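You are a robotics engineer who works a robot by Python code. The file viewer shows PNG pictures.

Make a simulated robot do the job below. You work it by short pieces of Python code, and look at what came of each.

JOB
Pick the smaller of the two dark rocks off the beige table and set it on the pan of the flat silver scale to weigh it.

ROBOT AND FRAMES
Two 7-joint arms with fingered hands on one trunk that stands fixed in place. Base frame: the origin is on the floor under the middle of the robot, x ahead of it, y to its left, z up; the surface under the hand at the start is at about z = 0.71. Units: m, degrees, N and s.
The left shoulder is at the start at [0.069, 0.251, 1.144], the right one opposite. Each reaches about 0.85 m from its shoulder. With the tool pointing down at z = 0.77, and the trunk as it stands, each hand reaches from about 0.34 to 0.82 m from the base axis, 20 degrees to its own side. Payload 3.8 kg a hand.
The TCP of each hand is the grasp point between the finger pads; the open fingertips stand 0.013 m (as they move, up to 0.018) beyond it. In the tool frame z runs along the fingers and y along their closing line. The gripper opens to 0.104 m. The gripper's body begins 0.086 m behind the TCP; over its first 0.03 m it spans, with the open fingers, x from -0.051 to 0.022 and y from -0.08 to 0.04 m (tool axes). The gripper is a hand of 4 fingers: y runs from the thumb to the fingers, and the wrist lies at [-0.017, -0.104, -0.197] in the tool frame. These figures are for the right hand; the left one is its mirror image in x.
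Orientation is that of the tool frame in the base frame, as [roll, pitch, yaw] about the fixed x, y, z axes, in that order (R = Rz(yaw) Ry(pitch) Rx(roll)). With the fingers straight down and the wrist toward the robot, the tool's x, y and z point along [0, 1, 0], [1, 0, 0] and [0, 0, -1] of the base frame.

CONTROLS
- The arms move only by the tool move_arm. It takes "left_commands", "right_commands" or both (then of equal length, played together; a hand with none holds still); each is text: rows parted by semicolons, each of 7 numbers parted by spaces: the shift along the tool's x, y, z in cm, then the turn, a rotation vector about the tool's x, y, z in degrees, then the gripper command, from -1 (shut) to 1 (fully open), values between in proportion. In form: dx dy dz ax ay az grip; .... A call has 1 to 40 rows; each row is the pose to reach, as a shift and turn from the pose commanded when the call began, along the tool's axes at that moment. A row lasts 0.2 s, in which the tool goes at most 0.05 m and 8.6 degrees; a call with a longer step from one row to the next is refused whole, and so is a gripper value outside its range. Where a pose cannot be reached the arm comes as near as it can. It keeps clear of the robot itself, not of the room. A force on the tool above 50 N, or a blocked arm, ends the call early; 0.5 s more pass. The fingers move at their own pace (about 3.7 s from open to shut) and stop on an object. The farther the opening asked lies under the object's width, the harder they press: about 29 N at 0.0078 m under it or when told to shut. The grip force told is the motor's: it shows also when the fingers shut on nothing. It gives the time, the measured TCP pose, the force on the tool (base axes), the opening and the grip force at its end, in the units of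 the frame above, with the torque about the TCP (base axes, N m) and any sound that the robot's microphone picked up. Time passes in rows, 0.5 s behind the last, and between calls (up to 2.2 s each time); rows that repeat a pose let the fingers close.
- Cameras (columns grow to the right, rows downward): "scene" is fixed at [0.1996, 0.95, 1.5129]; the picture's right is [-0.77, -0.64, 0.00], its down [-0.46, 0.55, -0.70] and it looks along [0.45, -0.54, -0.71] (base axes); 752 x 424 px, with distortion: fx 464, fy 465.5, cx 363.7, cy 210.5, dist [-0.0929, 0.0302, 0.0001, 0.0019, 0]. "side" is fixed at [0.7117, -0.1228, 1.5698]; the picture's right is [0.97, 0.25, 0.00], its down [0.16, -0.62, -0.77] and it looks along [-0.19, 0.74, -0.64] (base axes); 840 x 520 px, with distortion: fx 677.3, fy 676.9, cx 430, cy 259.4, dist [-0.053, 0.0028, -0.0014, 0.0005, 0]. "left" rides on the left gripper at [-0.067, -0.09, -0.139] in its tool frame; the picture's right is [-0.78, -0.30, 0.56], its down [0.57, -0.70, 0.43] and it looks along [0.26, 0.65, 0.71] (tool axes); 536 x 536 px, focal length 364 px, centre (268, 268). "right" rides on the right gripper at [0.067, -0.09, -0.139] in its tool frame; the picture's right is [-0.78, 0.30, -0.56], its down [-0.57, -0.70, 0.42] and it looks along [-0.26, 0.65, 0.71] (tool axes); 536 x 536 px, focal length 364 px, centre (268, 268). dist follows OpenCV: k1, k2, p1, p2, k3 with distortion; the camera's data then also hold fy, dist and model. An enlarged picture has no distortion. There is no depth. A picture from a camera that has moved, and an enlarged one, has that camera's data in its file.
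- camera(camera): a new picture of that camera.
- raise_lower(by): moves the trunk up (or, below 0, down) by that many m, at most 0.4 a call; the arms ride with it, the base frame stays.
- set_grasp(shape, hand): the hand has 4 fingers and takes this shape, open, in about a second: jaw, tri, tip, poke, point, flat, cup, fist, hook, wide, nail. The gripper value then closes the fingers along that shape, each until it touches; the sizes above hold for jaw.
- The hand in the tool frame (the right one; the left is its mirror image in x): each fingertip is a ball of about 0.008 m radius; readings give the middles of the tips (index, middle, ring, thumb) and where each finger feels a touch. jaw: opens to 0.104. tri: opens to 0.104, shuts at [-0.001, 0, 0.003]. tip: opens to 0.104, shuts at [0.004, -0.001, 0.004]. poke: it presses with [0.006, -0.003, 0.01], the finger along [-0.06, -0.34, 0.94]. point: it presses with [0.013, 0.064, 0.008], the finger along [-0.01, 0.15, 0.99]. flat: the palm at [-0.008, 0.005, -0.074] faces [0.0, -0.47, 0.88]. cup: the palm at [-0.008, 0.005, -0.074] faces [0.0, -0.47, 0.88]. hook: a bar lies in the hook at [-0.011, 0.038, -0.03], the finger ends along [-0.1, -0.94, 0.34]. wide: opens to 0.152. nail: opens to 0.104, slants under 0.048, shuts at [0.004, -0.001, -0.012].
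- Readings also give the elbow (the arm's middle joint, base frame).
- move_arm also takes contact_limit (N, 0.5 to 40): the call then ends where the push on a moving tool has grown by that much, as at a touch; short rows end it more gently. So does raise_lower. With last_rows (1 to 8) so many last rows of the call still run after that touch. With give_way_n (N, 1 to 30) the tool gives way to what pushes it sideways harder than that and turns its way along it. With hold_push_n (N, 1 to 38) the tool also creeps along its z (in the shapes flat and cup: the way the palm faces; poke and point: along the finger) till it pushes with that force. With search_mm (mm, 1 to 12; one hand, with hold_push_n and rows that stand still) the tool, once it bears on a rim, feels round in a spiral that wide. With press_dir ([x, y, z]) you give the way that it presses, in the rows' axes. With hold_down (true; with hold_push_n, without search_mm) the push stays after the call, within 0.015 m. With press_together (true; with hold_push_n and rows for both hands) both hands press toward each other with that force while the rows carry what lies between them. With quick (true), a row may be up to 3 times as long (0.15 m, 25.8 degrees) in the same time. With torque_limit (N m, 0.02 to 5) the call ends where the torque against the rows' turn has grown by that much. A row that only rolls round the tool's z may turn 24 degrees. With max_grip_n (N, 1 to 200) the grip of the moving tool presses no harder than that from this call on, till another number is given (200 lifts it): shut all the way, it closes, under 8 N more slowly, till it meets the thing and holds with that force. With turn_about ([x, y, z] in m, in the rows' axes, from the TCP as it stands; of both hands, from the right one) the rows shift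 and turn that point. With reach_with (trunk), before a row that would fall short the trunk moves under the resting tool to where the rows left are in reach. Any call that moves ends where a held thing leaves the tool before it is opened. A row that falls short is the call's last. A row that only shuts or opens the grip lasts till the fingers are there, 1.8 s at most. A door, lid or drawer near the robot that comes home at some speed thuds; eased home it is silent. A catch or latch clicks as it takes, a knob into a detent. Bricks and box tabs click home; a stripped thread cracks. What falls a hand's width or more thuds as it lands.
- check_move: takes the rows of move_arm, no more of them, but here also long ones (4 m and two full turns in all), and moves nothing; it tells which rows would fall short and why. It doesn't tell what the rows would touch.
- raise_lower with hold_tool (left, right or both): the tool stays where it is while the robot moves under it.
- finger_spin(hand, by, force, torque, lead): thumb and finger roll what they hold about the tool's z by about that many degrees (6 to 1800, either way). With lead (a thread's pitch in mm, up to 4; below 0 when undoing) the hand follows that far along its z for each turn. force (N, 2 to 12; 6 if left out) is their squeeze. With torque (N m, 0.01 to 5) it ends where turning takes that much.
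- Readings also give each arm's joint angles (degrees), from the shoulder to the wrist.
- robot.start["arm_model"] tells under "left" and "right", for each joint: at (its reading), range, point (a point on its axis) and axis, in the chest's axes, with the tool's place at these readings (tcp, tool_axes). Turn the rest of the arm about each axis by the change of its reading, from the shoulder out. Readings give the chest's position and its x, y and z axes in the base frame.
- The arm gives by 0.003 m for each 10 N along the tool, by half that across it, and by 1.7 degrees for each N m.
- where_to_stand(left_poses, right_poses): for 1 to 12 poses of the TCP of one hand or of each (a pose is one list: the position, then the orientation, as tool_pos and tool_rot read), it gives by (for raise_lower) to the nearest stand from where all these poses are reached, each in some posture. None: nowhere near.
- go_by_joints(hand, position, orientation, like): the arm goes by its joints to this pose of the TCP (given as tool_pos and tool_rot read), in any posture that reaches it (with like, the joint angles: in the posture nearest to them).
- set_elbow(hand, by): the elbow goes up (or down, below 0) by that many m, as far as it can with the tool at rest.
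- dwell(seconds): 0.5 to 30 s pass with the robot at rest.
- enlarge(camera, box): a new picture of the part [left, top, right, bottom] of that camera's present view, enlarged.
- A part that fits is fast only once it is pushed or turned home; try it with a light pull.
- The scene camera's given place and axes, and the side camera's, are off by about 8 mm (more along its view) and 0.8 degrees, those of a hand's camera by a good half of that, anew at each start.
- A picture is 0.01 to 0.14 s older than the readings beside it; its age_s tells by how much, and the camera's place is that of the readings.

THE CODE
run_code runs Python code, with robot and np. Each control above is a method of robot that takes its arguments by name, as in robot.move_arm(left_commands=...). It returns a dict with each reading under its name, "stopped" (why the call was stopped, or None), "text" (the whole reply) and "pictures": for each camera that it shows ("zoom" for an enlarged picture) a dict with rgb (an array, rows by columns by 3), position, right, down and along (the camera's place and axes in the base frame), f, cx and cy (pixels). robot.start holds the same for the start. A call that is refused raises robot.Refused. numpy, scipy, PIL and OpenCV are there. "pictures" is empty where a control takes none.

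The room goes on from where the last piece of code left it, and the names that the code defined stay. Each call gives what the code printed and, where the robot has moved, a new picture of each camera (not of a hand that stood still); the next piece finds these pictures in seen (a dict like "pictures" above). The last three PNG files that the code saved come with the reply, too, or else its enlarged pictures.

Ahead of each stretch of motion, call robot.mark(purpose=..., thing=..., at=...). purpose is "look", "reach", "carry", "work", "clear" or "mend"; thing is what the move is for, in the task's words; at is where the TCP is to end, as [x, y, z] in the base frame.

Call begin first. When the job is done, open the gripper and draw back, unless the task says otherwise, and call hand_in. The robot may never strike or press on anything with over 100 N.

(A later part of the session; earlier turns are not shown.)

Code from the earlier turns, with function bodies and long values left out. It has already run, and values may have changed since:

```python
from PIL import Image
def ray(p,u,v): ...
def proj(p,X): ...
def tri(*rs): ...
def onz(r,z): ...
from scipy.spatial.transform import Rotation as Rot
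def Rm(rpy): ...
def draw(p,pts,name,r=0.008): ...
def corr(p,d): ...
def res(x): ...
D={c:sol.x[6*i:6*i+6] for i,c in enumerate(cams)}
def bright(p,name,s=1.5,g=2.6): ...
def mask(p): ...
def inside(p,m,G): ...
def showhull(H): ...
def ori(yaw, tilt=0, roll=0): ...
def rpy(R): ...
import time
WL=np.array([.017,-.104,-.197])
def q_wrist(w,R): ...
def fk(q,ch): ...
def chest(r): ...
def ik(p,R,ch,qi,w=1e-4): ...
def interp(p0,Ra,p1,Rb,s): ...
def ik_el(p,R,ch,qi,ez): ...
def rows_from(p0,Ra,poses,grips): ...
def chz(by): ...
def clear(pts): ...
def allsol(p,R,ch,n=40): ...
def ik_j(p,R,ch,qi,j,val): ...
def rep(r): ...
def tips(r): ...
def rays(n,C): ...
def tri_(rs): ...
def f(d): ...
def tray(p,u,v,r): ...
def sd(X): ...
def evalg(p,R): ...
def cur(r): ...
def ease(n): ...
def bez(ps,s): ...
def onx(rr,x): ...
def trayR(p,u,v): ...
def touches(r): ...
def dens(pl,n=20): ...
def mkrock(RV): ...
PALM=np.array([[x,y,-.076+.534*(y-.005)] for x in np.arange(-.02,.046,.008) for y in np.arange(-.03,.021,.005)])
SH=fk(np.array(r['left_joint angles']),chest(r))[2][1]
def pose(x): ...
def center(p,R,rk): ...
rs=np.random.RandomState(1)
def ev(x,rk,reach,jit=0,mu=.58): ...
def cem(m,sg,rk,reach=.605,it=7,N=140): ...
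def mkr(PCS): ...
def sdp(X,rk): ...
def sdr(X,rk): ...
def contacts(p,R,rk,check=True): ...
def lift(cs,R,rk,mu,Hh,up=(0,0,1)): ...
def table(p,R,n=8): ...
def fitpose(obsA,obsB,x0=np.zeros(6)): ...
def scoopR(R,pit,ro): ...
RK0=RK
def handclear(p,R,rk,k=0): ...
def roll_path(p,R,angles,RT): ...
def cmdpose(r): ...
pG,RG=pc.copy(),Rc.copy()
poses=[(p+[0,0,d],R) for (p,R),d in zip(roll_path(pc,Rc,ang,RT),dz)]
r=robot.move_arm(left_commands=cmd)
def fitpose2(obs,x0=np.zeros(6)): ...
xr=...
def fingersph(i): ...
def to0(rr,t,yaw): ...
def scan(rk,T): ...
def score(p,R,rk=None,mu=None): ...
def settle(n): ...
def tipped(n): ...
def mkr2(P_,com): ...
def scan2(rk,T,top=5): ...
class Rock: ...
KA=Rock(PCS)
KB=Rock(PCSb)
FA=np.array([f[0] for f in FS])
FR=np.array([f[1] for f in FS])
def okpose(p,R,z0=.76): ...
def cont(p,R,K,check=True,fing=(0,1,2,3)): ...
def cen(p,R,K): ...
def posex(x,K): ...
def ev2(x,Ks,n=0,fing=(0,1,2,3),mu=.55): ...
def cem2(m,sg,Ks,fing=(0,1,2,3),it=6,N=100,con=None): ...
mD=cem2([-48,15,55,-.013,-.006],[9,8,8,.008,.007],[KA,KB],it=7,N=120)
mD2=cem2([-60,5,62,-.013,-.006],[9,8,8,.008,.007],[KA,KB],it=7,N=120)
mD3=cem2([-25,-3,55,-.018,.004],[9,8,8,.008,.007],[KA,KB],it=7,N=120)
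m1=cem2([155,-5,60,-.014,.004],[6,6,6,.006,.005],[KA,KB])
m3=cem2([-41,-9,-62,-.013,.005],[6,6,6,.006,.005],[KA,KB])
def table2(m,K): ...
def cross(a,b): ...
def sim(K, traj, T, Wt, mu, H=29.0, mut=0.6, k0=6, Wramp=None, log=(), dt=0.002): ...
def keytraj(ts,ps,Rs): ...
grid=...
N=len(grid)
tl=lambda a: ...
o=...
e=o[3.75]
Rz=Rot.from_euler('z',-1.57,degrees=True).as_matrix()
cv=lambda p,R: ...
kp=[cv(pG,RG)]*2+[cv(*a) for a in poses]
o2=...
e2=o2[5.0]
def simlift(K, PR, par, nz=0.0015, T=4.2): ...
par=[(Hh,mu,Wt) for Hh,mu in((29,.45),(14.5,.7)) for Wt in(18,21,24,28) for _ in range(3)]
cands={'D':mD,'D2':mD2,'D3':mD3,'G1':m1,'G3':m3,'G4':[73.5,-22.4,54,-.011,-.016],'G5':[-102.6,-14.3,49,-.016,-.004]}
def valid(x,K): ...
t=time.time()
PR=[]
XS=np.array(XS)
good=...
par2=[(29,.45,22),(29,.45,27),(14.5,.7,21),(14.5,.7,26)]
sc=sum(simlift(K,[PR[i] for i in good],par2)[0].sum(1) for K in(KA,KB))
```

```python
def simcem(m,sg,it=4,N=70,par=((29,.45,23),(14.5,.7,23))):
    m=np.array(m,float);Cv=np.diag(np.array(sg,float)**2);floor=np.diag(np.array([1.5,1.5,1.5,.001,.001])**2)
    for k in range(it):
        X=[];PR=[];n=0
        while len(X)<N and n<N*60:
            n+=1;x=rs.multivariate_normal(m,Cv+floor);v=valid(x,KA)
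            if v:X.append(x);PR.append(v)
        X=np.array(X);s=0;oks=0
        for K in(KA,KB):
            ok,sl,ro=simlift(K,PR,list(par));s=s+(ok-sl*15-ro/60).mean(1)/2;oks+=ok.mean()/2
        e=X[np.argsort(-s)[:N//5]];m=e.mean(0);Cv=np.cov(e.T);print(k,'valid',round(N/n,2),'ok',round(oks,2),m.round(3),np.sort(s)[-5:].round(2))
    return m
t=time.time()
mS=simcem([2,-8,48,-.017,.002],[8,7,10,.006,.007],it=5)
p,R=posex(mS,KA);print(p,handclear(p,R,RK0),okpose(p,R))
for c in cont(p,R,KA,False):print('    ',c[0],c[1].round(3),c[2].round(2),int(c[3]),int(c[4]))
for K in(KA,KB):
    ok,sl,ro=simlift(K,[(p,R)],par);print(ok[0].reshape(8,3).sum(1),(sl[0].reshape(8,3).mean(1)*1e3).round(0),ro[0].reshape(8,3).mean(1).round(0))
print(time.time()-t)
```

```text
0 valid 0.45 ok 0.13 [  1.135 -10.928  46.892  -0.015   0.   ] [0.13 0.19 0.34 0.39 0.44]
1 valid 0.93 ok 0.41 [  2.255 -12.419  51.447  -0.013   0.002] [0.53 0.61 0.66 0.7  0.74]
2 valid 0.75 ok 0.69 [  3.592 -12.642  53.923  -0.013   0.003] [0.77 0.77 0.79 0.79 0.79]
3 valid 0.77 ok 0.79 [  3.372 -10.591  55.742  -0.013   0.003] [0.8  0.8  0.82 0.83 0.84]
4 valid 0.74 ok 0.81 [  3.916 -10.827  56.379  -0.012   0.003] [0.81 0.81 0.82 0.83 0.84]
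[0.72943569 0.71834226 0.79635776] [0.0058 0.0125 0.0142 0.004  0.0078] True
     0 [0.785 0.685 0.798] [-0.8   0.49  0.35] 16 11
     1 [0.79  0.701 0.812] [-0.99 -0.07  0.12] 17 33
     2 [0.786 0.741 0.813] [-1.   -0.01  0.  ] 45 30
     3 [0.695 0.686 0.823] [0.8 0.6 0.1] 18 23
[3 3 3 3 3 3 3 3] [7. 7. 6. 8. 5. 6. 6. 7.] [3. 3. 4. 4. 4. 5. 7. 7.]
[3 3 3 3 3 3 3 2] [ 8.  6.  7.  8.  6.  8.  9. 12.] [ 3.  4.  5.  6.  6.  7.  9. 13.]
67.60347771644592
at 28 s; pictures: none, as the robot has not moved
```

```python
def toW(p,R,xr):
    Rz=Rot.from_euler('z',xr[5]).as_matrix();return Rz@(p-RK0['com'])+RK0['com']+[xr[0],xr[1],0],Rz@R
def toK(p,R,xr):
    Rz=Rot.from_euler('z',-xr[5]).as_matrix();return Rz@(p-RK0['com']-[xr[0],xr[1],0])+RK0['com'],Rz@R
def hclear(p,R,xr,k=0):
    p,R=toK(p,R,xr);return np.r_[(KA.sd(p+FA[:,k]@R.T)-FR).min(1),KA.sd(p+PALM@R.T).min(),(p[2]+FA[:,k]@R[2]-np.maximum(FR,.008)).min()-.76].round(3)
pS0,RS0=posex(mS,KA);pS,RS=toW(pS0,RS0,xr);print(pS,rpy(RS),'wrist',pS+RS@WL,np.linalg.norm(pS+RS@WL-SH))
for dx in(0,.15,.3,.5):
    print('dir',dx,np.min([hclear(pS-RS[:,2]*d+RS[:,0]*dx*d,RS,xr) for d in np.arange(0,.11,.005)],0))
preS=pS-RS[:,2]*.09+RS[:,0]*.02;print(preS,np.linalg.norm(preS+RS@WL-SH))
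print(robot.where_to_stand(left_poses=[[float(a) for a in pS]+rpy(RS),[float(a) for a in preS]+rpy(RS)])['text'])
chn=chest(r);ch3=(chn[0]+[.05,0,-.06],Rot.from_euler('y',29,degrees=True).as_matrix())
pc,Rc,err=cmdpose(r);print(pc,rpy(Rc),err,np.degrees(Rot.from_matrix(Rc.T@RS).as_rotvec()))
pe=preS+[-.02,-.01,.06]
q=np.array(r['left_joint angles'])
for s in np.linspace(0,1,21):
    p=bez([pc,pc+[-.07,-.03,.04],pe+[-.07,0,.05],pe],s);R=interp(pc,Rc,pe,RS,np.clip((s-.15)/.85,0,1))[1];q,e=ik(p,R,chn,q);pts=fk(q,chn)[2]
    print(p.round(3),q.round(0),round(e,3),pts[3].round(2),pts[5].round(2),clear(pts),hclear(p,R,xr))
for p in(preS,pS,pS+[0,0,.05],np.array([.66,.68,.85]),np.array([.58,.64,.85]),np.array([.49,.59,.85]),np.array([.49,.59,.815])):
    q,e=ik(p,RS,ch3,q);pts=fk(q,ch3)[2];print(p.round(3),q.round(0),round(e,3),pts[3].round(2),pts[5].round(2),clear(pts))
```

```text
[0.74729105 0.7269679  0.79635776] [-160.95, -54.87, 88.87] wrist [0.70995691 0.55738395 0.93693317] 0.6277683614018585
dir 0 [0.007 0.014 0.015 0.005 0.008 0.009]
dir 0.15 [0.007 0.014 0.015 0.005 0.008 0.009]
dir 0.3 [0.007 0.014 0.015 0.005 0.008 0.009]
dir 0.5 [0.007 0.014 0.015 0.005 0.008 0.009]
[0.77552393 0.66833031 0.86166118] 0.6324087694570538
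by: None
[0.70800275 0.72706395 0.84826401] [-99.17, 59.61, -71.9] 0.00029374927053660294 [ -14.12912299 -115.33219521 -128.85257053]
[0.708 0.727 0.848] [ -23.  123.   14.   79. -140.   52.   41.] 0.0 [0.31 0.52 1.02] [0.58 0.55 0.9 ] (0.072, 0.082) [0.026 0.023 0.026 0.03  0.03  0.008]
[0.698 0.723 0.855] [ -19.  121.   12.   82. -141.   54.   40.] 0.0 [0.3  0.52 1.03] [0.57 0.55 0.91] (0.066, 0.088) [0.026 0.022 0.025 0.035 0.031 0.015]
[0.69  0.718 0.861] [ -16.  120.   11.   85. -142.   56.   40.] 0.0 [0.29 0.53 1.03] [0.56 0.54 0.91] (0.062, 0.095) [0.027 0.022 0.024 0.041 0.03  0.021]
[0.684 0.713 0.869] [ -13.  119.   10.   88. -142.   58.   39.] 0.0 [0.28 0.53 1.03] [0.55 0.54 0.92] (0.059, 0.102) [0.027 0.021 0.023 0.048 0.031 0.029]
[0.679 0.708 0.876] [ -14.  119.   13.   89. -142.   62.   48.] 0.0 [0.28 0.53 1.03] [0.56 0.53 0.92] (0.056, 0.104) [0.024 0.02  0.025 0.053 0.031 0.028]
[0.676 0.704 0.884] [ -15.  119.   17.   89. -142.   65.   57.] 0.0 [0.28 0.53 1.03] [0.56 0.52 0.93] (0.056, 0.108) [0.022 0.022 0.028 0.06  0.033 0.029]
[0.674 0.699 0.891] [ -17.  119.   20.   89. -141.   68.   66.] 0.0 [0.29 0.53 1.03] [0.57 0.51 0.93] (0.06, 0.114) [0.021 0.025 0.03  0.068 0.038 0.032]
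[0.674 0.694 0.899] [ -19.  120.   24.   88. -140.   70.   75.] 0.0 [0.29 0.52 1.03] [0.58 0.5  0.94] (0.066, 0.122) [0.022 0.027 0.031 0.074 0.043 0.037]
[0.674 0.69  0.906] [ -22.  121.   27.   87. -138.   72.   83.] 0.0 [0.3  0.52 1.03] [0.59 0.49 0.95] (0.073, 0.13) [0.023 0.028 0.023 0.074 0.05  0.044]
[0.676 0.686 0.913] [ -24.  123.   30.   84. -136.   74.   92.] 0.0 [0.31 0.51 1.03] [0.6  0.48 0.96] (0.082, 0.141) [0.025 0.022 0.016 0.074 0.06  0.052]
[0.679 0.681 0.919] [ -26.  125.   34.   81. -134.   75.  100.] 0.0 [0.32 0.5  1.03] [0.62 0.47 0.97] (0.092, 0.152) [0.027 0.014 0.014 0.073 0.071 0.061]
[0.683 0.678 0.924] [ -28.  127.   37.   77. -131.   76.  107.] 0.0 [0.33 0.5  1.03] [0.63 0.47 0.98] (0.102, 0.153) [0.023 0.012 0.023 0.073 0.082 0.069]
[0.688 0.674 0.929] [ -30.  129.   40.   73. -129.   76.  114.] 0.0 [0.35 0.49 1.03] [0.64 0.47 1.  ] (0.111, 0.154) [0.02  0.022 0.033 0.073 0.087 0.076]
[0.694 0.671 0.933] [ -32.  131.   43.   68. -127.   76.  121.] 0.0 [0.36 0.48 1.03] [0.65 0.46 1.01] (0.121, 0.155) [0.026 0.031 0.041 0.073 0.09  0.083]
[0.701 0.668 0.935] [ -34.  133.   46.   63. -125.   76.  128.] 0.0 [0.37 0.47 1.03] [0.67 0.46 1.02] (0.131, 0.156) [0.036 0.037 0.05  0.074 0.086 0.09 ]
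[0.709 0.665 0.937] [ -36.  135.   48.   57. -123.   75.  135.] 0.0 [0.38 0.46 1.03] [0.68 0.47 1.03] (0.141, 0.157) [0.041 0.044 0.062 0.075 0.083 0.098]
[0.717 0.663 0.937] [ -38.  138.   51.   51. -121.   74.  141.] 0.0 [0.39 0.45 1.03] [0.69 0.47 1.04] (0.15, 0.158) [0.047 0.054 0.072 0.077 0.082 0.106]
[0.726 0.661 0.936] [ -41.  140.   53.   44. -120.   73.  147.] 0.0 [0.4  0.44 1.02] [0.7  0.47 1.05] (0.159, 0.159) [0.054 0.064 0.072 0.079 0.082 0.115]
[0.735 0.659 0.933] [ -43.  143.   56.   37. -118.   71.  152.] 0.0 [0.41 0.42 1.02] [0.71 0.48 1.06] (0.169, 0.159) [0.063 0.071 0.072 0.078 0.081 0.122]
[0.745 0.659 0.928] [ -46.  146.   58.   28. -116.   69.  157.] 0.0 [0.43 0.41 1.01] [0.71 0.48 1.06] (0.179, 0.159) [0.072 0.072 0.072 0.076 0.081 0.129]
[0.756 0.658 0.922] [ -53.  147.   89.   22. -139.   70.  160.] 0.021 [0.44 0.4  0.99] [0.71 0.49 1.06] (0.184, 0.154) [0.072 0.073 0.073 0.073 0.081 0.134]
[0.776 0.668 0.862] [ -46.  136.   90.   41. -141.   78.  165.] 0.0 [0.45 0.45 0.92] [0.74 0.5  1.  ] (0.168, 0.084)
[0.747 0.727 0.796] [ -52.  126.   89.   47. -141.   71.  168.] 0.0 [0.42 0.49 0.89] [0.71 0.56 0.94] (0.13, 0.059)
[0.747 0.727 0.846] [ -47.  129.   90.   41. -140.   73.  161.] 0.0 [0.43 0.48 0.91] [0.71 0.56 0.99] (0.142, 0.074)
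[0.66 0.68 0.85] [ -44.  110.   91.   82. -142.   91.  172.] 0.0 [0.34 0.54 0.9 ] [0.62 0.51 0.99] (0.04, 0.059)
[0.58 0.64 0.85] [ -66.   99.  120.  105. -143.  106.  172.] 0.038 [0.29 0.56 0.87] [0.54 0.47 0.99] (-0.014, 0.041)
[0.49 0.59 0.85] [  14.   83.   47.  129. -139.  115.  172.] 0.179 [0.22 0.57 0.83] [0.44 0.43 0.99] (-0.07, 0.014)
[0.49  0.59  0.815] [  19.   77.   39.  132. -145.  115.  172.] 0.153 [0.22 0.57 0.8 ] [0.44 0.43 0.95] (-0.068, -0.02)
at 28 s; pictures: scene, side
```

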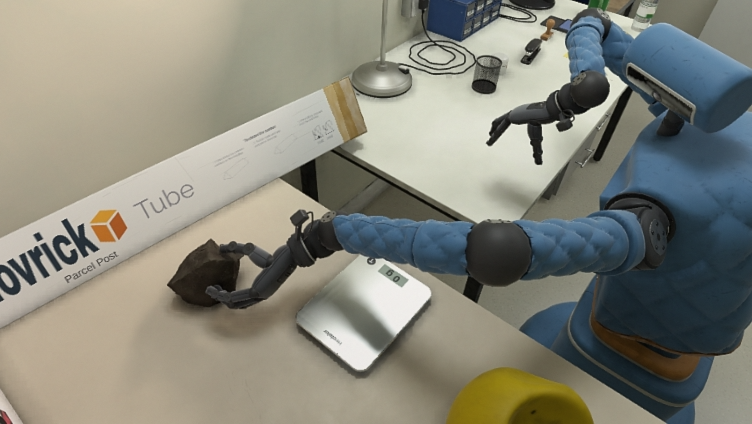

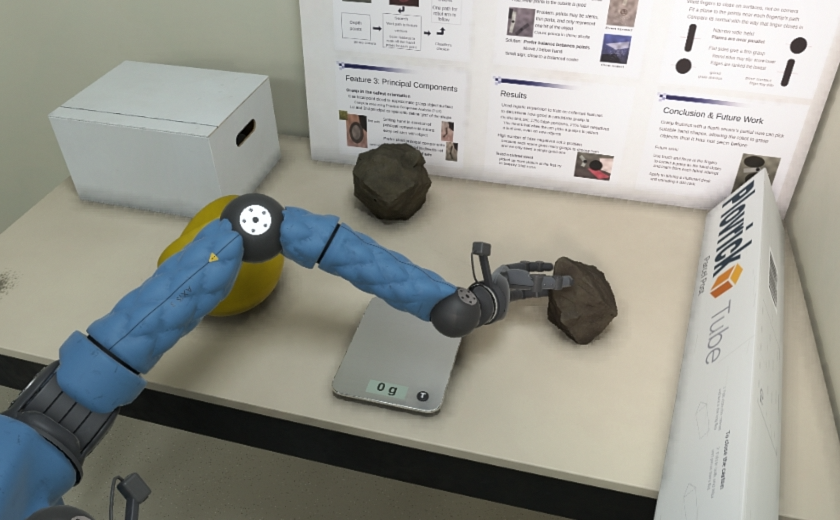

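```python
print(robot.check_move(left_commands=rows_from(pc,Rc,[(pS,RS)],[1]))['text'])
Rq=ori(0,30,0)
for z in(.7,.9):print(z,[(round(float(x),2),q_wrist([x,.25,z],Rq)) for x in np.arange(.70,.86,.02)])
for z in(1.1,1.2,1.3,1.4):print(z,[(round(float(x),3),q_wrist([x,.25,z],Rq)) for x in np.arange(.58,.77,.01)])
```

```text
left hand would fall short: row 1 (row 1: joint 1, 2 at its end (1 is at the shoulder); short by 0.01 m and 23.0 degrees; the last pose is in reach with the trunk moved by -0.05 m; with reach_with the robot looks for a place from which the rows are in reach)
left fingertips at the last pose, as now bent (base frame): [[0.78, 0.736, 0.778], [0.778, 0.747, 0.795], [0.785, 0.758, 0.814], [0.71, 0.723, 0.8]]
0.7 [(0.7, 0.0), (0.72, None), (0.74, None), (0.76, None), (0.78, None), (0.8, None), (0.82, None), (0.84, None), (0.86, None)]
0.9 [(0.7, 0.0), (0.72, 0.0), (0.74, 0.0), (0.76, None), (0.78, None), (0.8, None), (0.82, None), (0.84, None), (0.86, None)]
1.1 [(0.58, 0.0), (0.59, 0.0), (0.6, 0.0), (0.61, 0.0), (0.62, 0.0), (0.63, 0.0), (0.64, 0.0), (0.65, 0.0), (0.66, 0.0), (0.67, 0.0), (0.68, 0.0), (0.69, 0.0), (0.7, 0.0), (0.71, 0.0), (0.72, 0.0), (0.73, None), (0.74, None), (0.75, None), (0.76, None), (0.77, None)]
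1.2 [(0.58, 0.1), (0.59, 0.1), (0.6, 0.1), (0.61, 0.0), (0.62, 0.0), (0.63, 0.0), (0.64, 0.0), (0.65, 0.0), (0.66, 0.0), (0.67, 0.0), (0.68, 0.0), (0.69, None), (0.7, None), (0.71, None), (0.72, None), (0.73, None), (0.74, None), (0.75, None), (0.76, None), (0.77, None)]
1.3 [(0.58, 0.2), (0.59, 0.2), (0.6, 0.2), (0.61, 0.2), (0.62, 0.2), (0.63, 0.2), (0.64, 0.2), (0.65, None), (0.66, None), (0.67, None), (0.68, None), (0.69, None), (0.7, None), (0.71, None), (0.72, None), (0.73, None), (0.74, None), (0.75, None), (0.76, None), (0.77, None)]
1.4 [(0.58, 0.4), (0.59, 0.4), (0.6, 0.4), (0.61, 0.3), (0.62, 0.4), (0.63, None), (0.64, None), (0.65, None), (0.66, None), (0.67, None), (0.68, None), (0.69, None), (0.7, None), (0.71, None), (0.72, None), (0.73, None), (0.74, None), (0.75, None), (0.76, None), (0.77, None)]
at 28 s; pictures: scene, side
```

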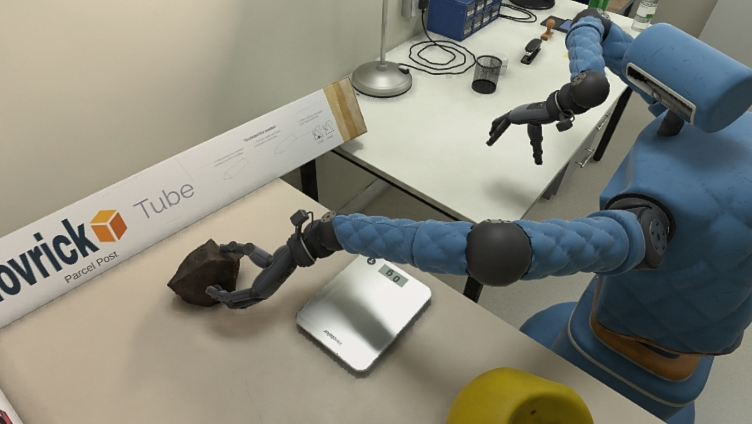

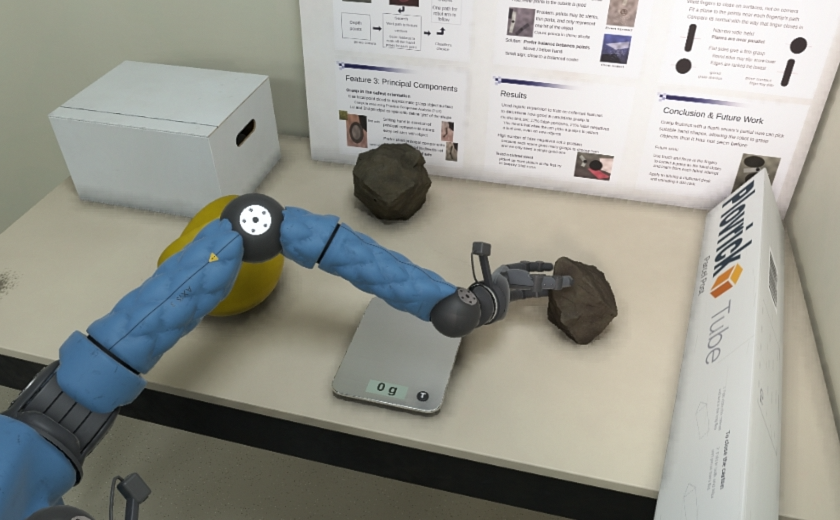

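```python
ch3=(chn[0]+[.035,0,-.07],Rot.from_euler('y',27,degrees=True).as_matrix())
for nm,p,R in(('grasp',pS,RS),('place',np.array([.49,.59,.815]),RS),('place-25',np.array([.49,.59,.815]),Rot.from_euler('z',-25,degrees=True).as_matrix()@RS)):
    print(nm);so=allsol(p,R,ch3,30);so.sort(key=lambda q:(q[5]>0,fk(q,ch3)[2][3][2]))
    for qq in so:
        pts=fk(qq,ch3)[2]
        if clear(pts)[1]>0:print('  ',qq.round(0),pts[3].round(2),clear(pts))
```

```text
grasp
   [108.  25.  24.  37. -48. -66. -49.] [0.48 0.39 0.83] (0.2, 0.01)
   [107.  38. -20.  37. -10. -73. -35.] [0.45 0.44 0.83] (0.171, 0.01)
   [109.  41. -31.  37.  -1. -74. -32.] [0.45 0.45 0.84] (0.163, 0.017)
   [121.  48. -74.  37.  30. -71. -20.] [0.43 0.47 0.87] (0.145, 0.046)
   [-57. 132.  99.  38.  34. -70. -18.] [0.43 0.47 0.88] (0.144, 0.05)
   [128.  48. -93.  37.  42. -68. -16.] [0.43 0.47 0.89] (0.143, 0.057)
   [-46. 132.  68.  38.  54. -64. -12.] [0.43 0.47 0.91] (0.143, 0.069)
   [ 133.   14.  109.   37. -144.  -37.  -45.] [0.49 0.35 0.92] (0.215, 0.108)
   [ 135.   14.  114.   37. -152.  -36.  -43.] [0.49 0.36 0.93] (0.215, 0.111)
   [ 137.   16.  122.   37. -164.  -35.  -38.] [0.48 0.36 0.94] (0.213, 0.113)
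   [-34. 140.  25.  38.  86. -53.  -7.] [0.43 0.45 0.95] (0.159, 0.093)
   [-32. 146.   4.  38. 107. -46.  -8.] [0.44 0.43 0.96] (0.174, 0.102)
   [-32. 147.   2.  38. 109. -45.  -8.] [0.44 0.42 0.96] (0.176, 0.103)
   [107.  25.  22.  37. 133.  66. 131.] [0.48 0.4  0.83] (0.199, 0.009)
   [108.  23.  27.  37. 128.  65. 130.] [0.49 0.39 0.83] (0.202, 0.014)
   [109.  22.  31.  37. 125.  64. 129.] [0.49 0.39 0.83] (0.204, 0.017)
   [109.  21.  34.  37. 122.  63. 128.] [0.49 0.38 0.83] (0.206, 0.02)
   [110.  20.  38.  37. 118.  61. 127.] [0.49 0.38 0.84] (0.207, 0.025)
   [115.  16.  57.  37.  99.  55. 125.] [0.5  0.36 0.86] (0.214, 0.049)
   [115.  16.  57.  37.  99.  55. 125.] [0.5  0.36 0.86] (0.214, 0.049)
   [ 116.   47.  -59.   37. -160.   72.  157.] [0.44 0.47 0.86] (0.15, 0.037)
   [ -40.  135.   50.   38. -113.   60.  171.] [0.43 0.46 0.93] (0.147, 0.079)
   [ 143.   43. -140.   37. -106.   57.  172.] [0.43 0.46 0.93] (0.151, 0.084)
place
   [ 101.  -16.   52.  128.  -63.  -79. -111.] [0.5  0.19 0.78] (0.206, 0.093)
   [  25.   87.   26.  128.   41. -115.    2.] [0.22 0.57 0.84] (-0.072, 0.021)
   [  13.   88.   38.  128.   42. -114.    3.] [0.22 0.57 0.85] (-0.074, 0.026)
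   [ 132.   91.  -82.  128.   43. -113.    5.] [0.21 0.57 0.86] (-0.077, 0.032)
   [ -47.   89.   96.  128.   43. -113.    5.] [0.21 0.57 0.86] (-0.077, 0.032)
   [ -54.   88.  103.  128.   43. -113.    5.] [0.21 0.57 0.86] (-0.078, 0.033)
   [  88.   92.  -39.  128.   45. -111.    6.] [0.21 0.57 0.86] (-0.079, 0.037)
   [ 49. 107. -10. 128.  54. -99.  17.] [0.19 0.56 0.94] (-0.064, 0.072)
   [ 46. 113. -10. 128.  57. -94.  21.] [0.18 0.55 0.97] (-0.033, 0.084)
   [ 45. 115. -11. 128.  58. -92.  22.] [0.18 0.54 0.98] (-0.024, 0.087)
   [ 32. 147. -20. 128.  69. -60.  38.] [0.2  0.44 1.11] (0.134, 0.125)
   [ 32. 147. -20. 128.  69. -60.  38.] [0.2  0.43 1.11] (0.135, 0.126)
   [ 96. -11.  47. 128. 119.  86.  72.] [0.5  0.21 0.75] (0.206, 0.076)
   [  46.  114.  -11.  128. -122.   93. -158.] [0.18 0.55 0.98] (-0.028, 0.086)
   [  38.  133.  -16.  128. -115.   74. -148.] [0.18 0.49 1.07] (0.074, 0.116)
   [  36.  137.  -17.  128. -114.   70. -146.] [0.19 0.47 1.08] (0.092, 0.119)
place-25
   [ 112.  -11.   62.  134.  -49.  -97. -145.] [0.52 0.21 0.83] (0.134, 0.096)
   [-53.  74. 106. 134.  53. -87. -14.] [0.13 0.57 0.84] (-0.09, 0.024)
   [-62.  73. 113. 134.  54. -85. -12.] [0.13 0.57 0.86] (-0.086, 0.033)
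   [116. 107. -65. 134.  55. -85. -12.] [0.12 0.57 0.86] (-0.086, 0.034)
   [ 128.  -17.   74.  134.  -55.  -83. -156.] [0.5  0.18 0.91] (0.134, 0.127)
   [ 129.  -18.   76.  134.  -56.  -81. -157.] [0.5  0.18 0.92] (0.134, 0.127)
   [ 64. 130. -35. 134.  59. -56.   7.] [0.1  0.51 1.02] (0.022, 0.103)
   [ 63. 131. -35. 134.  59. -55.   8.] [0.1  0.5  1.02] (0.027, 0.105)
   [ 56. 138. -34. 134.  59. -47.  14.] [0.1  0.48 1.06] (0.059, 0.116)
   [ 91.   4.  47. 134. 146. 115.  57.] [0.49 0.29 0.72] (0.134, 0.02)
   [ 107.  109.  -59.  134. -125.   82.  170.] [0.12 0.56 0.88] (-0.081, 0.043)
   [ 101.  110.  -54.  134. -124.   79.  171.] [0.11 0.56 0.89] (-0.077, 0.049)
   [  99.  111.  -53.  134. -124.   79.  172.] [0.11 0.56 0.89] (-0.075, 0.05)
   [  63.  131.  -35.  134. -121.   55. -172.] [0.1  0.51 1.02] (0.025, 0.105)
   [  63.  131.  -35.  134. -121.   55. -172.] [0.1  0.51 1.02] (0.025, 0.105)
   [  63.  131.  -35.  134. -121.   55. -172.] [0.1  0.51 1.02] (0.026, 0.105)
   [153. -19.  96. 134. 121.  60.  10.] [0.45 0.17 1.03] (0.134, 0.127)
   [  53.  142.  -35.  134. -122.   42. -162.] [0.11 0.46 1.08] (0.074, 0.121)
at 28 s; pictures: none, as the robot has not moved
```

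```python
pw=np.array([.665,.695,.935]);Rw=Rc
posesW=[(bez([pc,pc+[-.035,-.018,.012],pw],s),Rc) for s in ease(7)]
q=np.array(r['left_joint angles'])
for (p,R),k in zip(posesW,(50,45,40,35,30,25,20)):
    q,e=ik(p,R,chn,q);print(p.round(3),q.round(0),clear(fk(q,chn)[2]),hclear(p,R,xr,k))
qw=q
pb=preS+[-.045,-.025,.065]
qb,e=ik_j(pb,RS,chn,np.array([-35,142,20,50,85,-55,-5.]),1,143);print(pb,qb.round(1),e)
for s in np.linspace(0,1,13):
    qq=qw+(qb-qw)*s;a,b,pts=fk(qq,chn);print(round(s,2),a.round(3),'z',b[:,2].round(2),'el',pts[3].round(2),'cam',(a+b@[-.067,-.09,-.139]).round(2),clear(pts),hclear(a,b,xr))
print(hclear(pb-[0,0,.07],RS,xr))
```

```text
[0.704 0.725 0.85 ] [ -22.  122.   13.   80. -141.   53.   41.] (0.07, 0.083) [0.02  0.009 0.004 0.016 0.03  0.027]
[0.695 0.72  0.855] [ -18.  121.   12.   84. -142.   55.   40.] (0.064, 0.089) [0.026 0.016 0.014 0.027 0.031 0.032]
[0.685 0.714 0.867] [ -13.  119.   10.   87. -142.   57.   39.] (0.059, 0.101) [0.027 0.021 0.023 0.043 0.031 0.042]
[0.675 0.707 0.886] [  -8.  119.    8.   91. -141.   60.   36.] (0.057, 0.119) [0.031 0.024 0.021 0.06  0.031 0.059]
[0.669 0.701 0.908] [  -3.  119.    7.   93. -139.   61.   34.] (0.059, 0.141) [0.039 0.029 0.022 0.063 0.038 0.08 ]
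[0.666 0.697 0.927] [   0.  119.    7.   93. -137.   62.   31.] (0.063, 0.155) [0.043 0.035 0.027 0.064 0.049 0.097]
[0.665 0.695 0.935] [   2.  120.    6.   94. -136.   63.   30.] (0.065, 0.156) [0.043 0.038 0.029 0.065 0.055 0.104]
[0.73052393 0.64333031 0.92666118] [-34.8 143.   39.5  44.5  74.5 -68.   -3.7] 4.963705806739309e-07
0.0 [0.665 0.695 0.935] z [ 0.9   0.44 -0.08] el [0.24 0.53 1.06] cam [0.57 0.6  1.05] (0.065, 0.156) [0.043 0.037 0.028 0.065 0.055 0.095]
0.08 [0.694 0.665 0.906] z [ 0.93  0.33 -0.16] el [0.26 0.52 1.06] cam [0.59 0.61 1.04] (0.075, 0.158) [0.028 0.022 0.029 0.076 0.065 0.057]
0.17 [0.726 0.626 0.9  ] z [ 0.97  0.21 -0.14] el [0.27 0.52 1.07] cam [0.6  0.62 1.03] (0.085, 0.159) [0.025 0.03  0.045 0.084 0.078 0.045]
0.25 [0.761 0.587 0.917] z [ 0.99  0.14 -0.04] el [0.28 0.51 1.07] cam [0.62 0.62 1.02] (0.095, 0.16) [0.035 0.031 0.03  0.082 0.087 0.061]
0.33 [0.794 0.56  0.954] z [0.98 0.13 0.12] el [0.29 0.5  1.07] cam [0.64 0.61 1.02] (0.103, 0.161) [0.051 0.051 0.054 0.078 0.091 0.099]
0.42 [0.82  0.55  1.002] z [0.93 0.22 0.29] el [0.31 0.49 1.07] cam [0.65 0.61 1.02] (0.112, 0.162) [0.073 0.074 0.074 0.076 0.086 0.15 ]
0.5 [0.835 0.56  1.05 ] z [0.83 0.38 0.42] el [0.32 0.48 1.07] cam [0.66 0.6  1.02] (0.121, 0.163) [0.072 0.072 0.072 0.075 0.082 0.207]
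0.58 [0.838 0.588 1.085] z [0.67 0.58 0.46] el [0.33 0.48 1.07] cam [0.67 0.59 1.01] (0.13, 0.164) [0.071 0.072 0.072 0.074 0.081 0.252]
0.67 [0.828 0.625 1.098] z [0.48 0.79 0.39] el [0.35 0.47 1.07] cam [0.68 0.58 1.01] (0.138, 0.164) [0.072 0.072 0.072 0.073 0.081 0.275]
0.75 [0.809 0.659 1.084] z [0.27 0.94 0.22] el [0.36 0.46 1.07] cam [0.68 0.57 1.  ] (0.146, 0.164) [0.073 0.073 0.072 0.061 0.081 0.279]
0.83 [0.784 0.679 1.045] z [ 0.06  1.   -0.03] el [0.37 0.45 1.06] cam [0.69 0.54 0.98] (0.154, 0.165) [0.072 0.073 0.072 0.059 0.081 0.262]
0.92 [0.757 0.676 0.988] z [-0.14  0.94 -0.3 ] el [0.39 0.44 1.05] cam [0.69 0.51 0.97] (0.161, 0.165) [0.072 0.072 0.072 0.074 0.081 0.207]
1.0 [0.731 0.643 0.927] z [-0.31  0.78 -0.54] el [0.4  0.43 1.05] cam [0.69 0.47 0.96] (0.168, 0.165) [0.072 0.072 0.071 0.078 0.082 0.139]
[0.045 0.044 0.049 0.073 0.061 0.069]
at 28 s; pictures: none, as the robot has not moved
```

```python
pw=np.array([.665,.69,.975])
posesW=[(bez([pc,pc+[-.04,-.02,.015],pw],s),Rc) for s in ease(8)]
cmd=rows_from(pc,Rc,posesW,[1]*8);ck=robot.check_move(left_commands=cmd);assert 'every row' in ck['text']
pb=preS+[-.04,-.02,.07]
robot.mark(purpose='mend',thing='the smaller dark rock',at=[float(a) for a in pb-[0,0,.07]])
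r=robot.move_arm(left_commands=cmd);rep(r);assert r['stopped'] is None
qb,e=ik_j(pb,RS,chest(r),qb,1,143);print(qb,e)
r=robot.go_by_joints(hand='left',position=[float(a) for a in pb],orientation=rpy(RS),like=[float(a) for a in qb]);rep(r)
assert r['stopped'] is None and r['left_elbow'][2]>.98
r=robot.raise_lower(by=-.07);print(r['text']);r9=r
A4=corr(robot.enlarge(camera='side',box=[530,250,630,352])['pictures']['zoom'],D['side'])
B4=corr(robot.enlarge(camera='scene',box=[162,234,250,310])['pictures']['zoom'],D['scene'])
_=bright(A4,'a.png',1.5,2.3);_=bright(B4,'b.png',2,3)
```

```text
{'stopped': None, 'clock': 29.8, 'left_tool_pos': [0.6637, 0.6909, 0.9748], 'left_tool_rot': [-99.4, 59.6, -72.2], 'left_wrist_force': [0.1, 0.9, -0.4], 'left_moment': [0.0, -0.01, 0.01], 'left_width': 0.152, 'left_finger_force': 0.1, 'left_shape': 'wide', 'left_fingertips': [[-0.0153, 0.0828, -0.0149], [0.0112, 0.083, -0.0122], [0.0368, 0.083, -0.0166], [0.0001, -0.0841, -0.0143]], 'left_joint angles': [6.2, 121.2, 7.2, 93.1, -131.6, 64.2, 24.5], 'left_elbow': [0.2287, 0.5251, 1.0752], 'right_tool_pos': [0.46, 0.0727, 0.8526], 'trunk travel left (down, up)': [-0.076, 0.68], 'chest position': [0.1444, 0.0009, 0.9239]}
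[-38.68006539 143.00081977  48.04521202  38.98531796  69.97468772 -69.40487282  -7.83115998] 4.287846683146727e-07
{'stopped': None, 'clock': 35.9, 'left_tool_pos': [0.7353, 0.6485, 0.9306], 'left_tool_rot': [-160.7, -54.7, 88.6], 'left_wrist_force': [0.5, -0.1, 0.3], 'left_moment': [-0.03, 0.02, 0.0], 'left_width': 0.1521, 'left_finger_force': 0.0, 'left_shape': 'wide', 'left_fingertips': [[-0.0153, 0.0828, -0.0149], [0.0112, 0.083, -0.0122], [0.0368, 0.083, -0.0166], [0.0001, -0.0841, -0.0143]], 'left_joint angles': [-36.9, 142.0, 48.4, 41.5, 69.0, -70.7, -7.2], 'left_elbow': [0.3979, 0.431, 1.0386], 'right_tool_pos': [0.4599, 0.0727, 0.8526], 'trunk travel left (down, up)': [-0.076, 0.68], 'chest position': [0.1458, 0.0011, 0.9219]}
clock: 37.3
left_tool_pos: [0.734, 0.648, 0.8639]
left_tool_rot: [-161.1, -54.8, 89.0]
left_wrist_force: [-0.4, 1.0, -1.0]
left_moment: [-0.02, 0.0, -0.01]
left_width: 0.1521
left_finger_force: 0.1
left_shape: wide
left_fingertips: [[-0.0153, 0.0828, -0.0149], [0.0112, 0.083, -0.0122], [0.0368, 0.083, -0.0166], [0.0001, -0.0841, -0.0143]]
left_joint angles: [-19.9, 136.8, 37.4, 58.3, 70.5, -71.5, 0.4]
left_elbow: [0.3905, 0.4593, 0.9946]
right_tool_pos: [0.462, 0.0719, 0.783]
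right_tool_rot: [-179.5, -0.1, 90.0]
right_wrist_force: [-0.4, -0.4, -0.1]
right_moment: [-0.03, -0.02, -0.01]
right_width: 0.1036
right_finger_force: 0.1
right_shape: jaw
right_fingertips: [[0.0109, 0.0584, 0.0033], [-0.0105, 0.0593, 0.0042], [-0.0349, 0.0593, 0.0], [-0.0003, -0.0599, 0.0009]]
right_joint angles: [140.8, -1.3, -78.1, 118.2, -97.0, 107.0, -62.9]
right_elbow: [0.4878, -0.2137, 0.9752]
the right forearm leant on something, up to 12 N
trunk travel left (down, up): [-0.006, 0.75]
chest position: [0.1802, 0.0011, 0.8544]
chest axes: [[0.8819, -0.0007, -0.4715], [0.0, 1.0, -0.0015], [0.4715, 0.0013, 0.8819]]
at 37 s; pictures: scene, right, left, side, a.png, b.png
```

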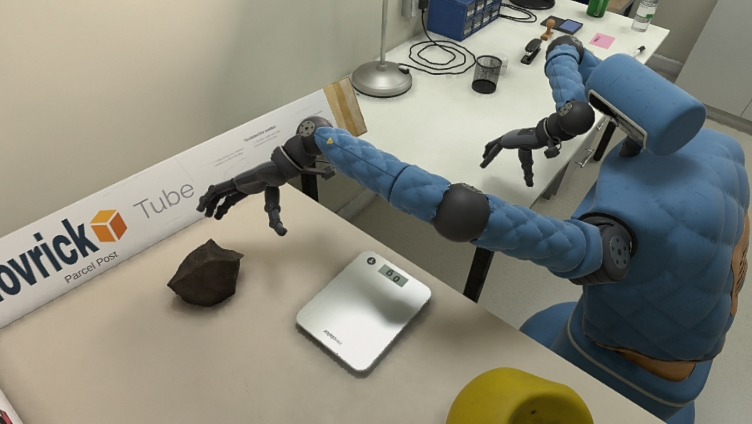

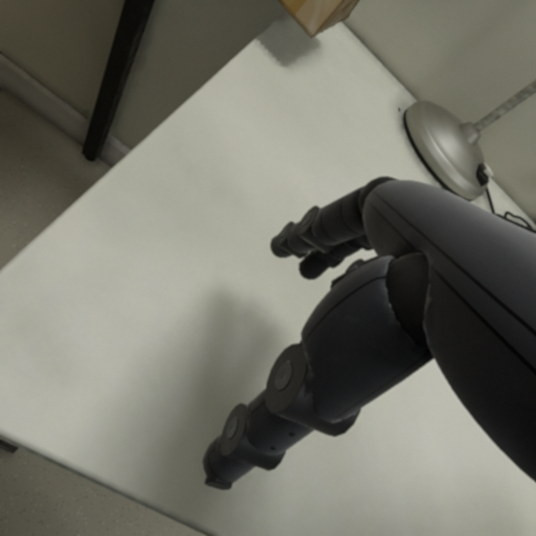

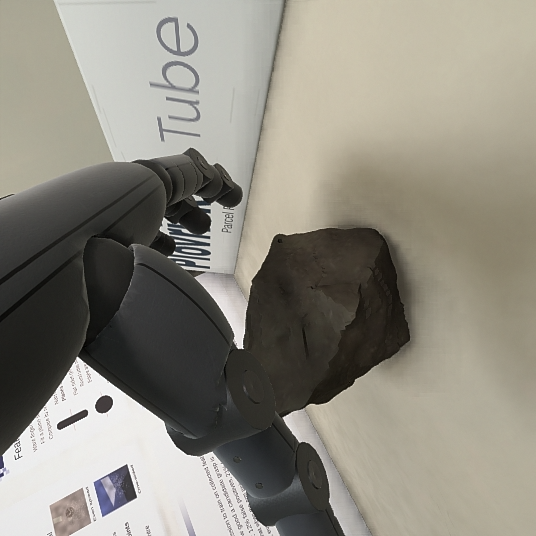

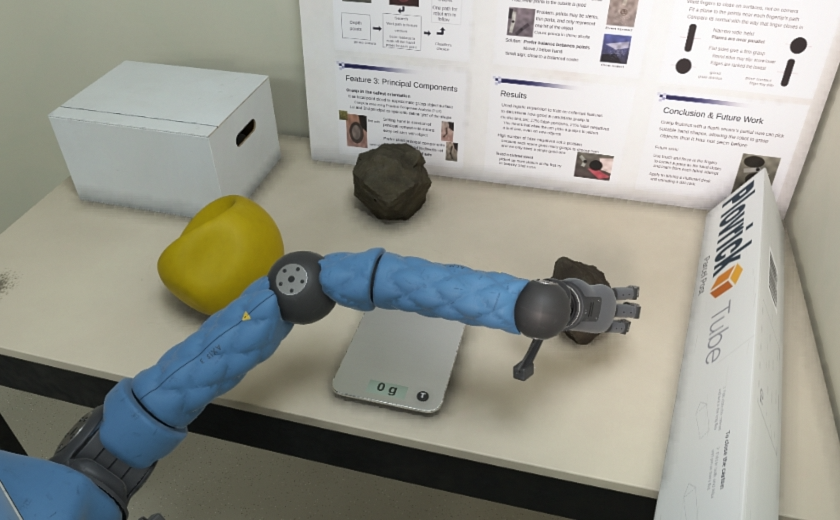

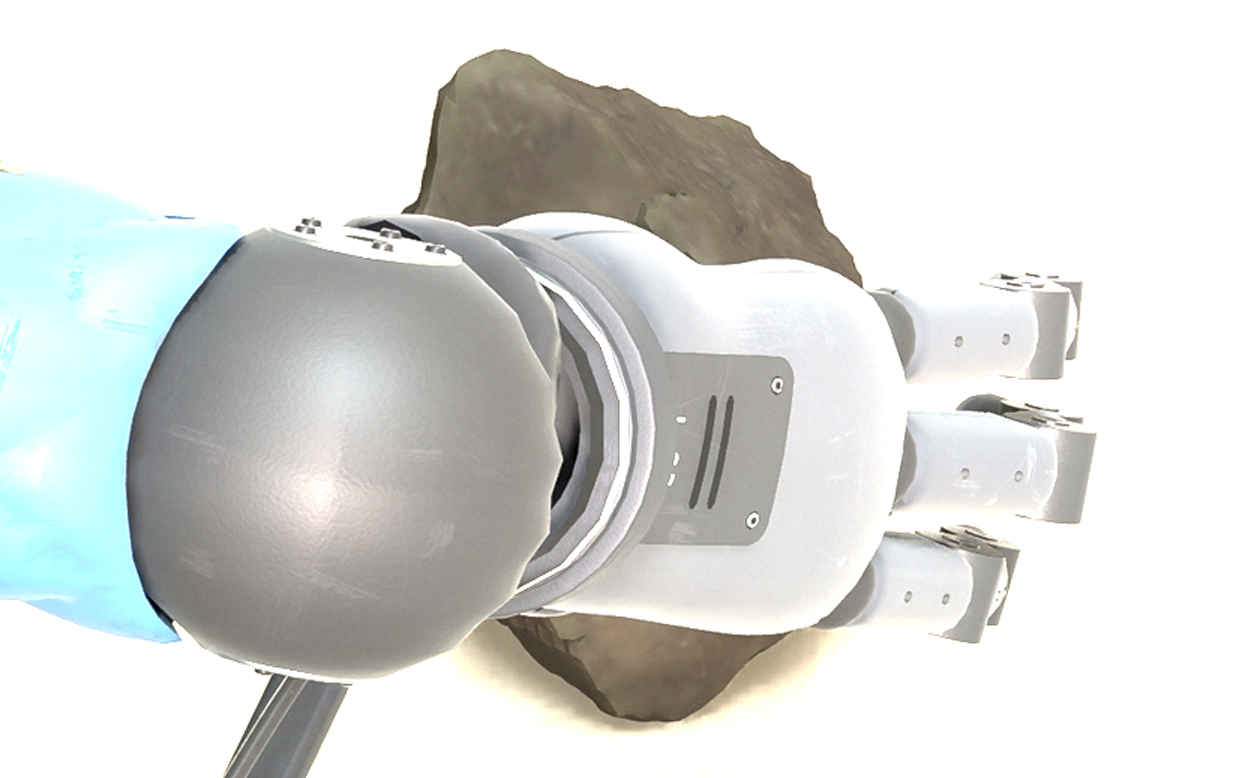

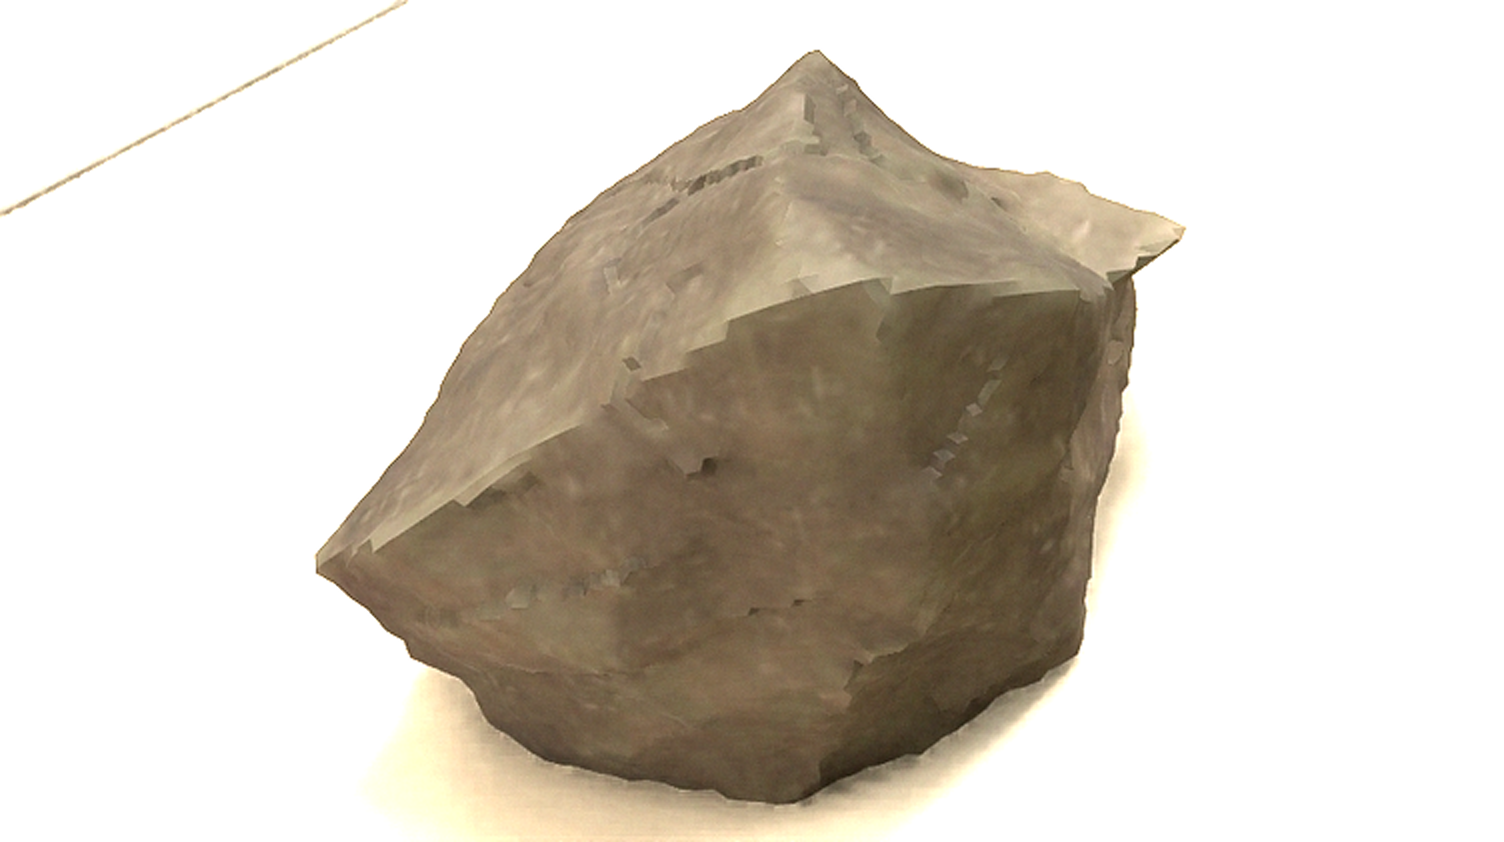

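```python
cmdR='0 1.2 -0.2 0 0 0 1; 0 3.6 -0.7 0 0 0 1; 0 5 -1 0 0 0 1'
print(robot.check_move(right_commands=cmdR)['text'])
robot.mark(purpose='mend',thing='right forearm, away from the chest',at=[.51,.072,.793])
r=robot.move_arm(right_commands=cmdR);print(r['text']);r10=r
Hh_=robot.enlarge(camera='scene',box=[460,30,720,220])['pictures']['zoom'];Image.fromarray(Hh_['rgb']).save('a.png')
C4=robot.enlarge(camera='left',box=[220,210,436,426])['pictures']['zoom'];_=bright(C4,'c.png',2,3.2)
```

```text
every row is in reach
right fingertips at the last pose, as now bent (base frame): [[0.571, 0.084, 0.787], [0.572, 0.061, 0.786], [0.572, 0.037, 0.79], [0.452, 0.071, 0.79]]
clock: 38.9
left_tool_pos: [0.7349, 0.6494, 0.8619]
left_tool_rot: [-160.5, -54.8, 88.4]
left_wrist_force: [-0.2, -0.5, 0.4]
left_moment: [-0.03, -0.04, -0.03]
left_width: 0.1521
left_finger_force: 0.1
left_shape: wide
left_fingertips: [[-0.0153, 0.0828, -0.0149], [0.0112, 0.083, -0.0122], [0.0368, 0.083, -0.0166], [0.0001, -0.0841, -0.0143]]
left_joint angles: [-20.0, 136.8, 37.4, 58.2, 70.5, -71.5, 0.2]
left_elbow: [0.3942, 0.4578, 0.9939]
right_tool_pos: [0.5111, 0.0722, 0.7908]
right_tool_rot: [-179.3, 0.0, 90.1]
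right_wrist_force: [0.5, 0.2, 0.6]
right_moment: [-0.02, 0.01, 0.0]
right_width: 0.1036
right_finger_force: 0.0
right_shape: jaw
right_fingertips: [[0.0109, 0.0584, 0.0033], [-0.0105, 0.0593, 0.0042], [-0.0349, 0.0593, 0.0], [-0.0003, -0.0599, 0.0009]]
right_joint angles: [146.1, 2.7, -84.5, 111.8, -96.1, 97.7, -71.7]
right_elbow: [0.4783, -0.2364, 1.0031]
right joints allow a turn about the tool's z of: [270.0, -80.0]
trunk travel left (down, up): [-0.006, 0.75]
chest position: [0.1817, 0.0016, 0.8525]
chest axes: [[0.8809, -0.0007, -0.4732], [0.0, 1.0, -0.0015], [0.4732, 0.0013, 0.8809]]
at 39 s; pictures: scene, right, side, a.png, c.png
```

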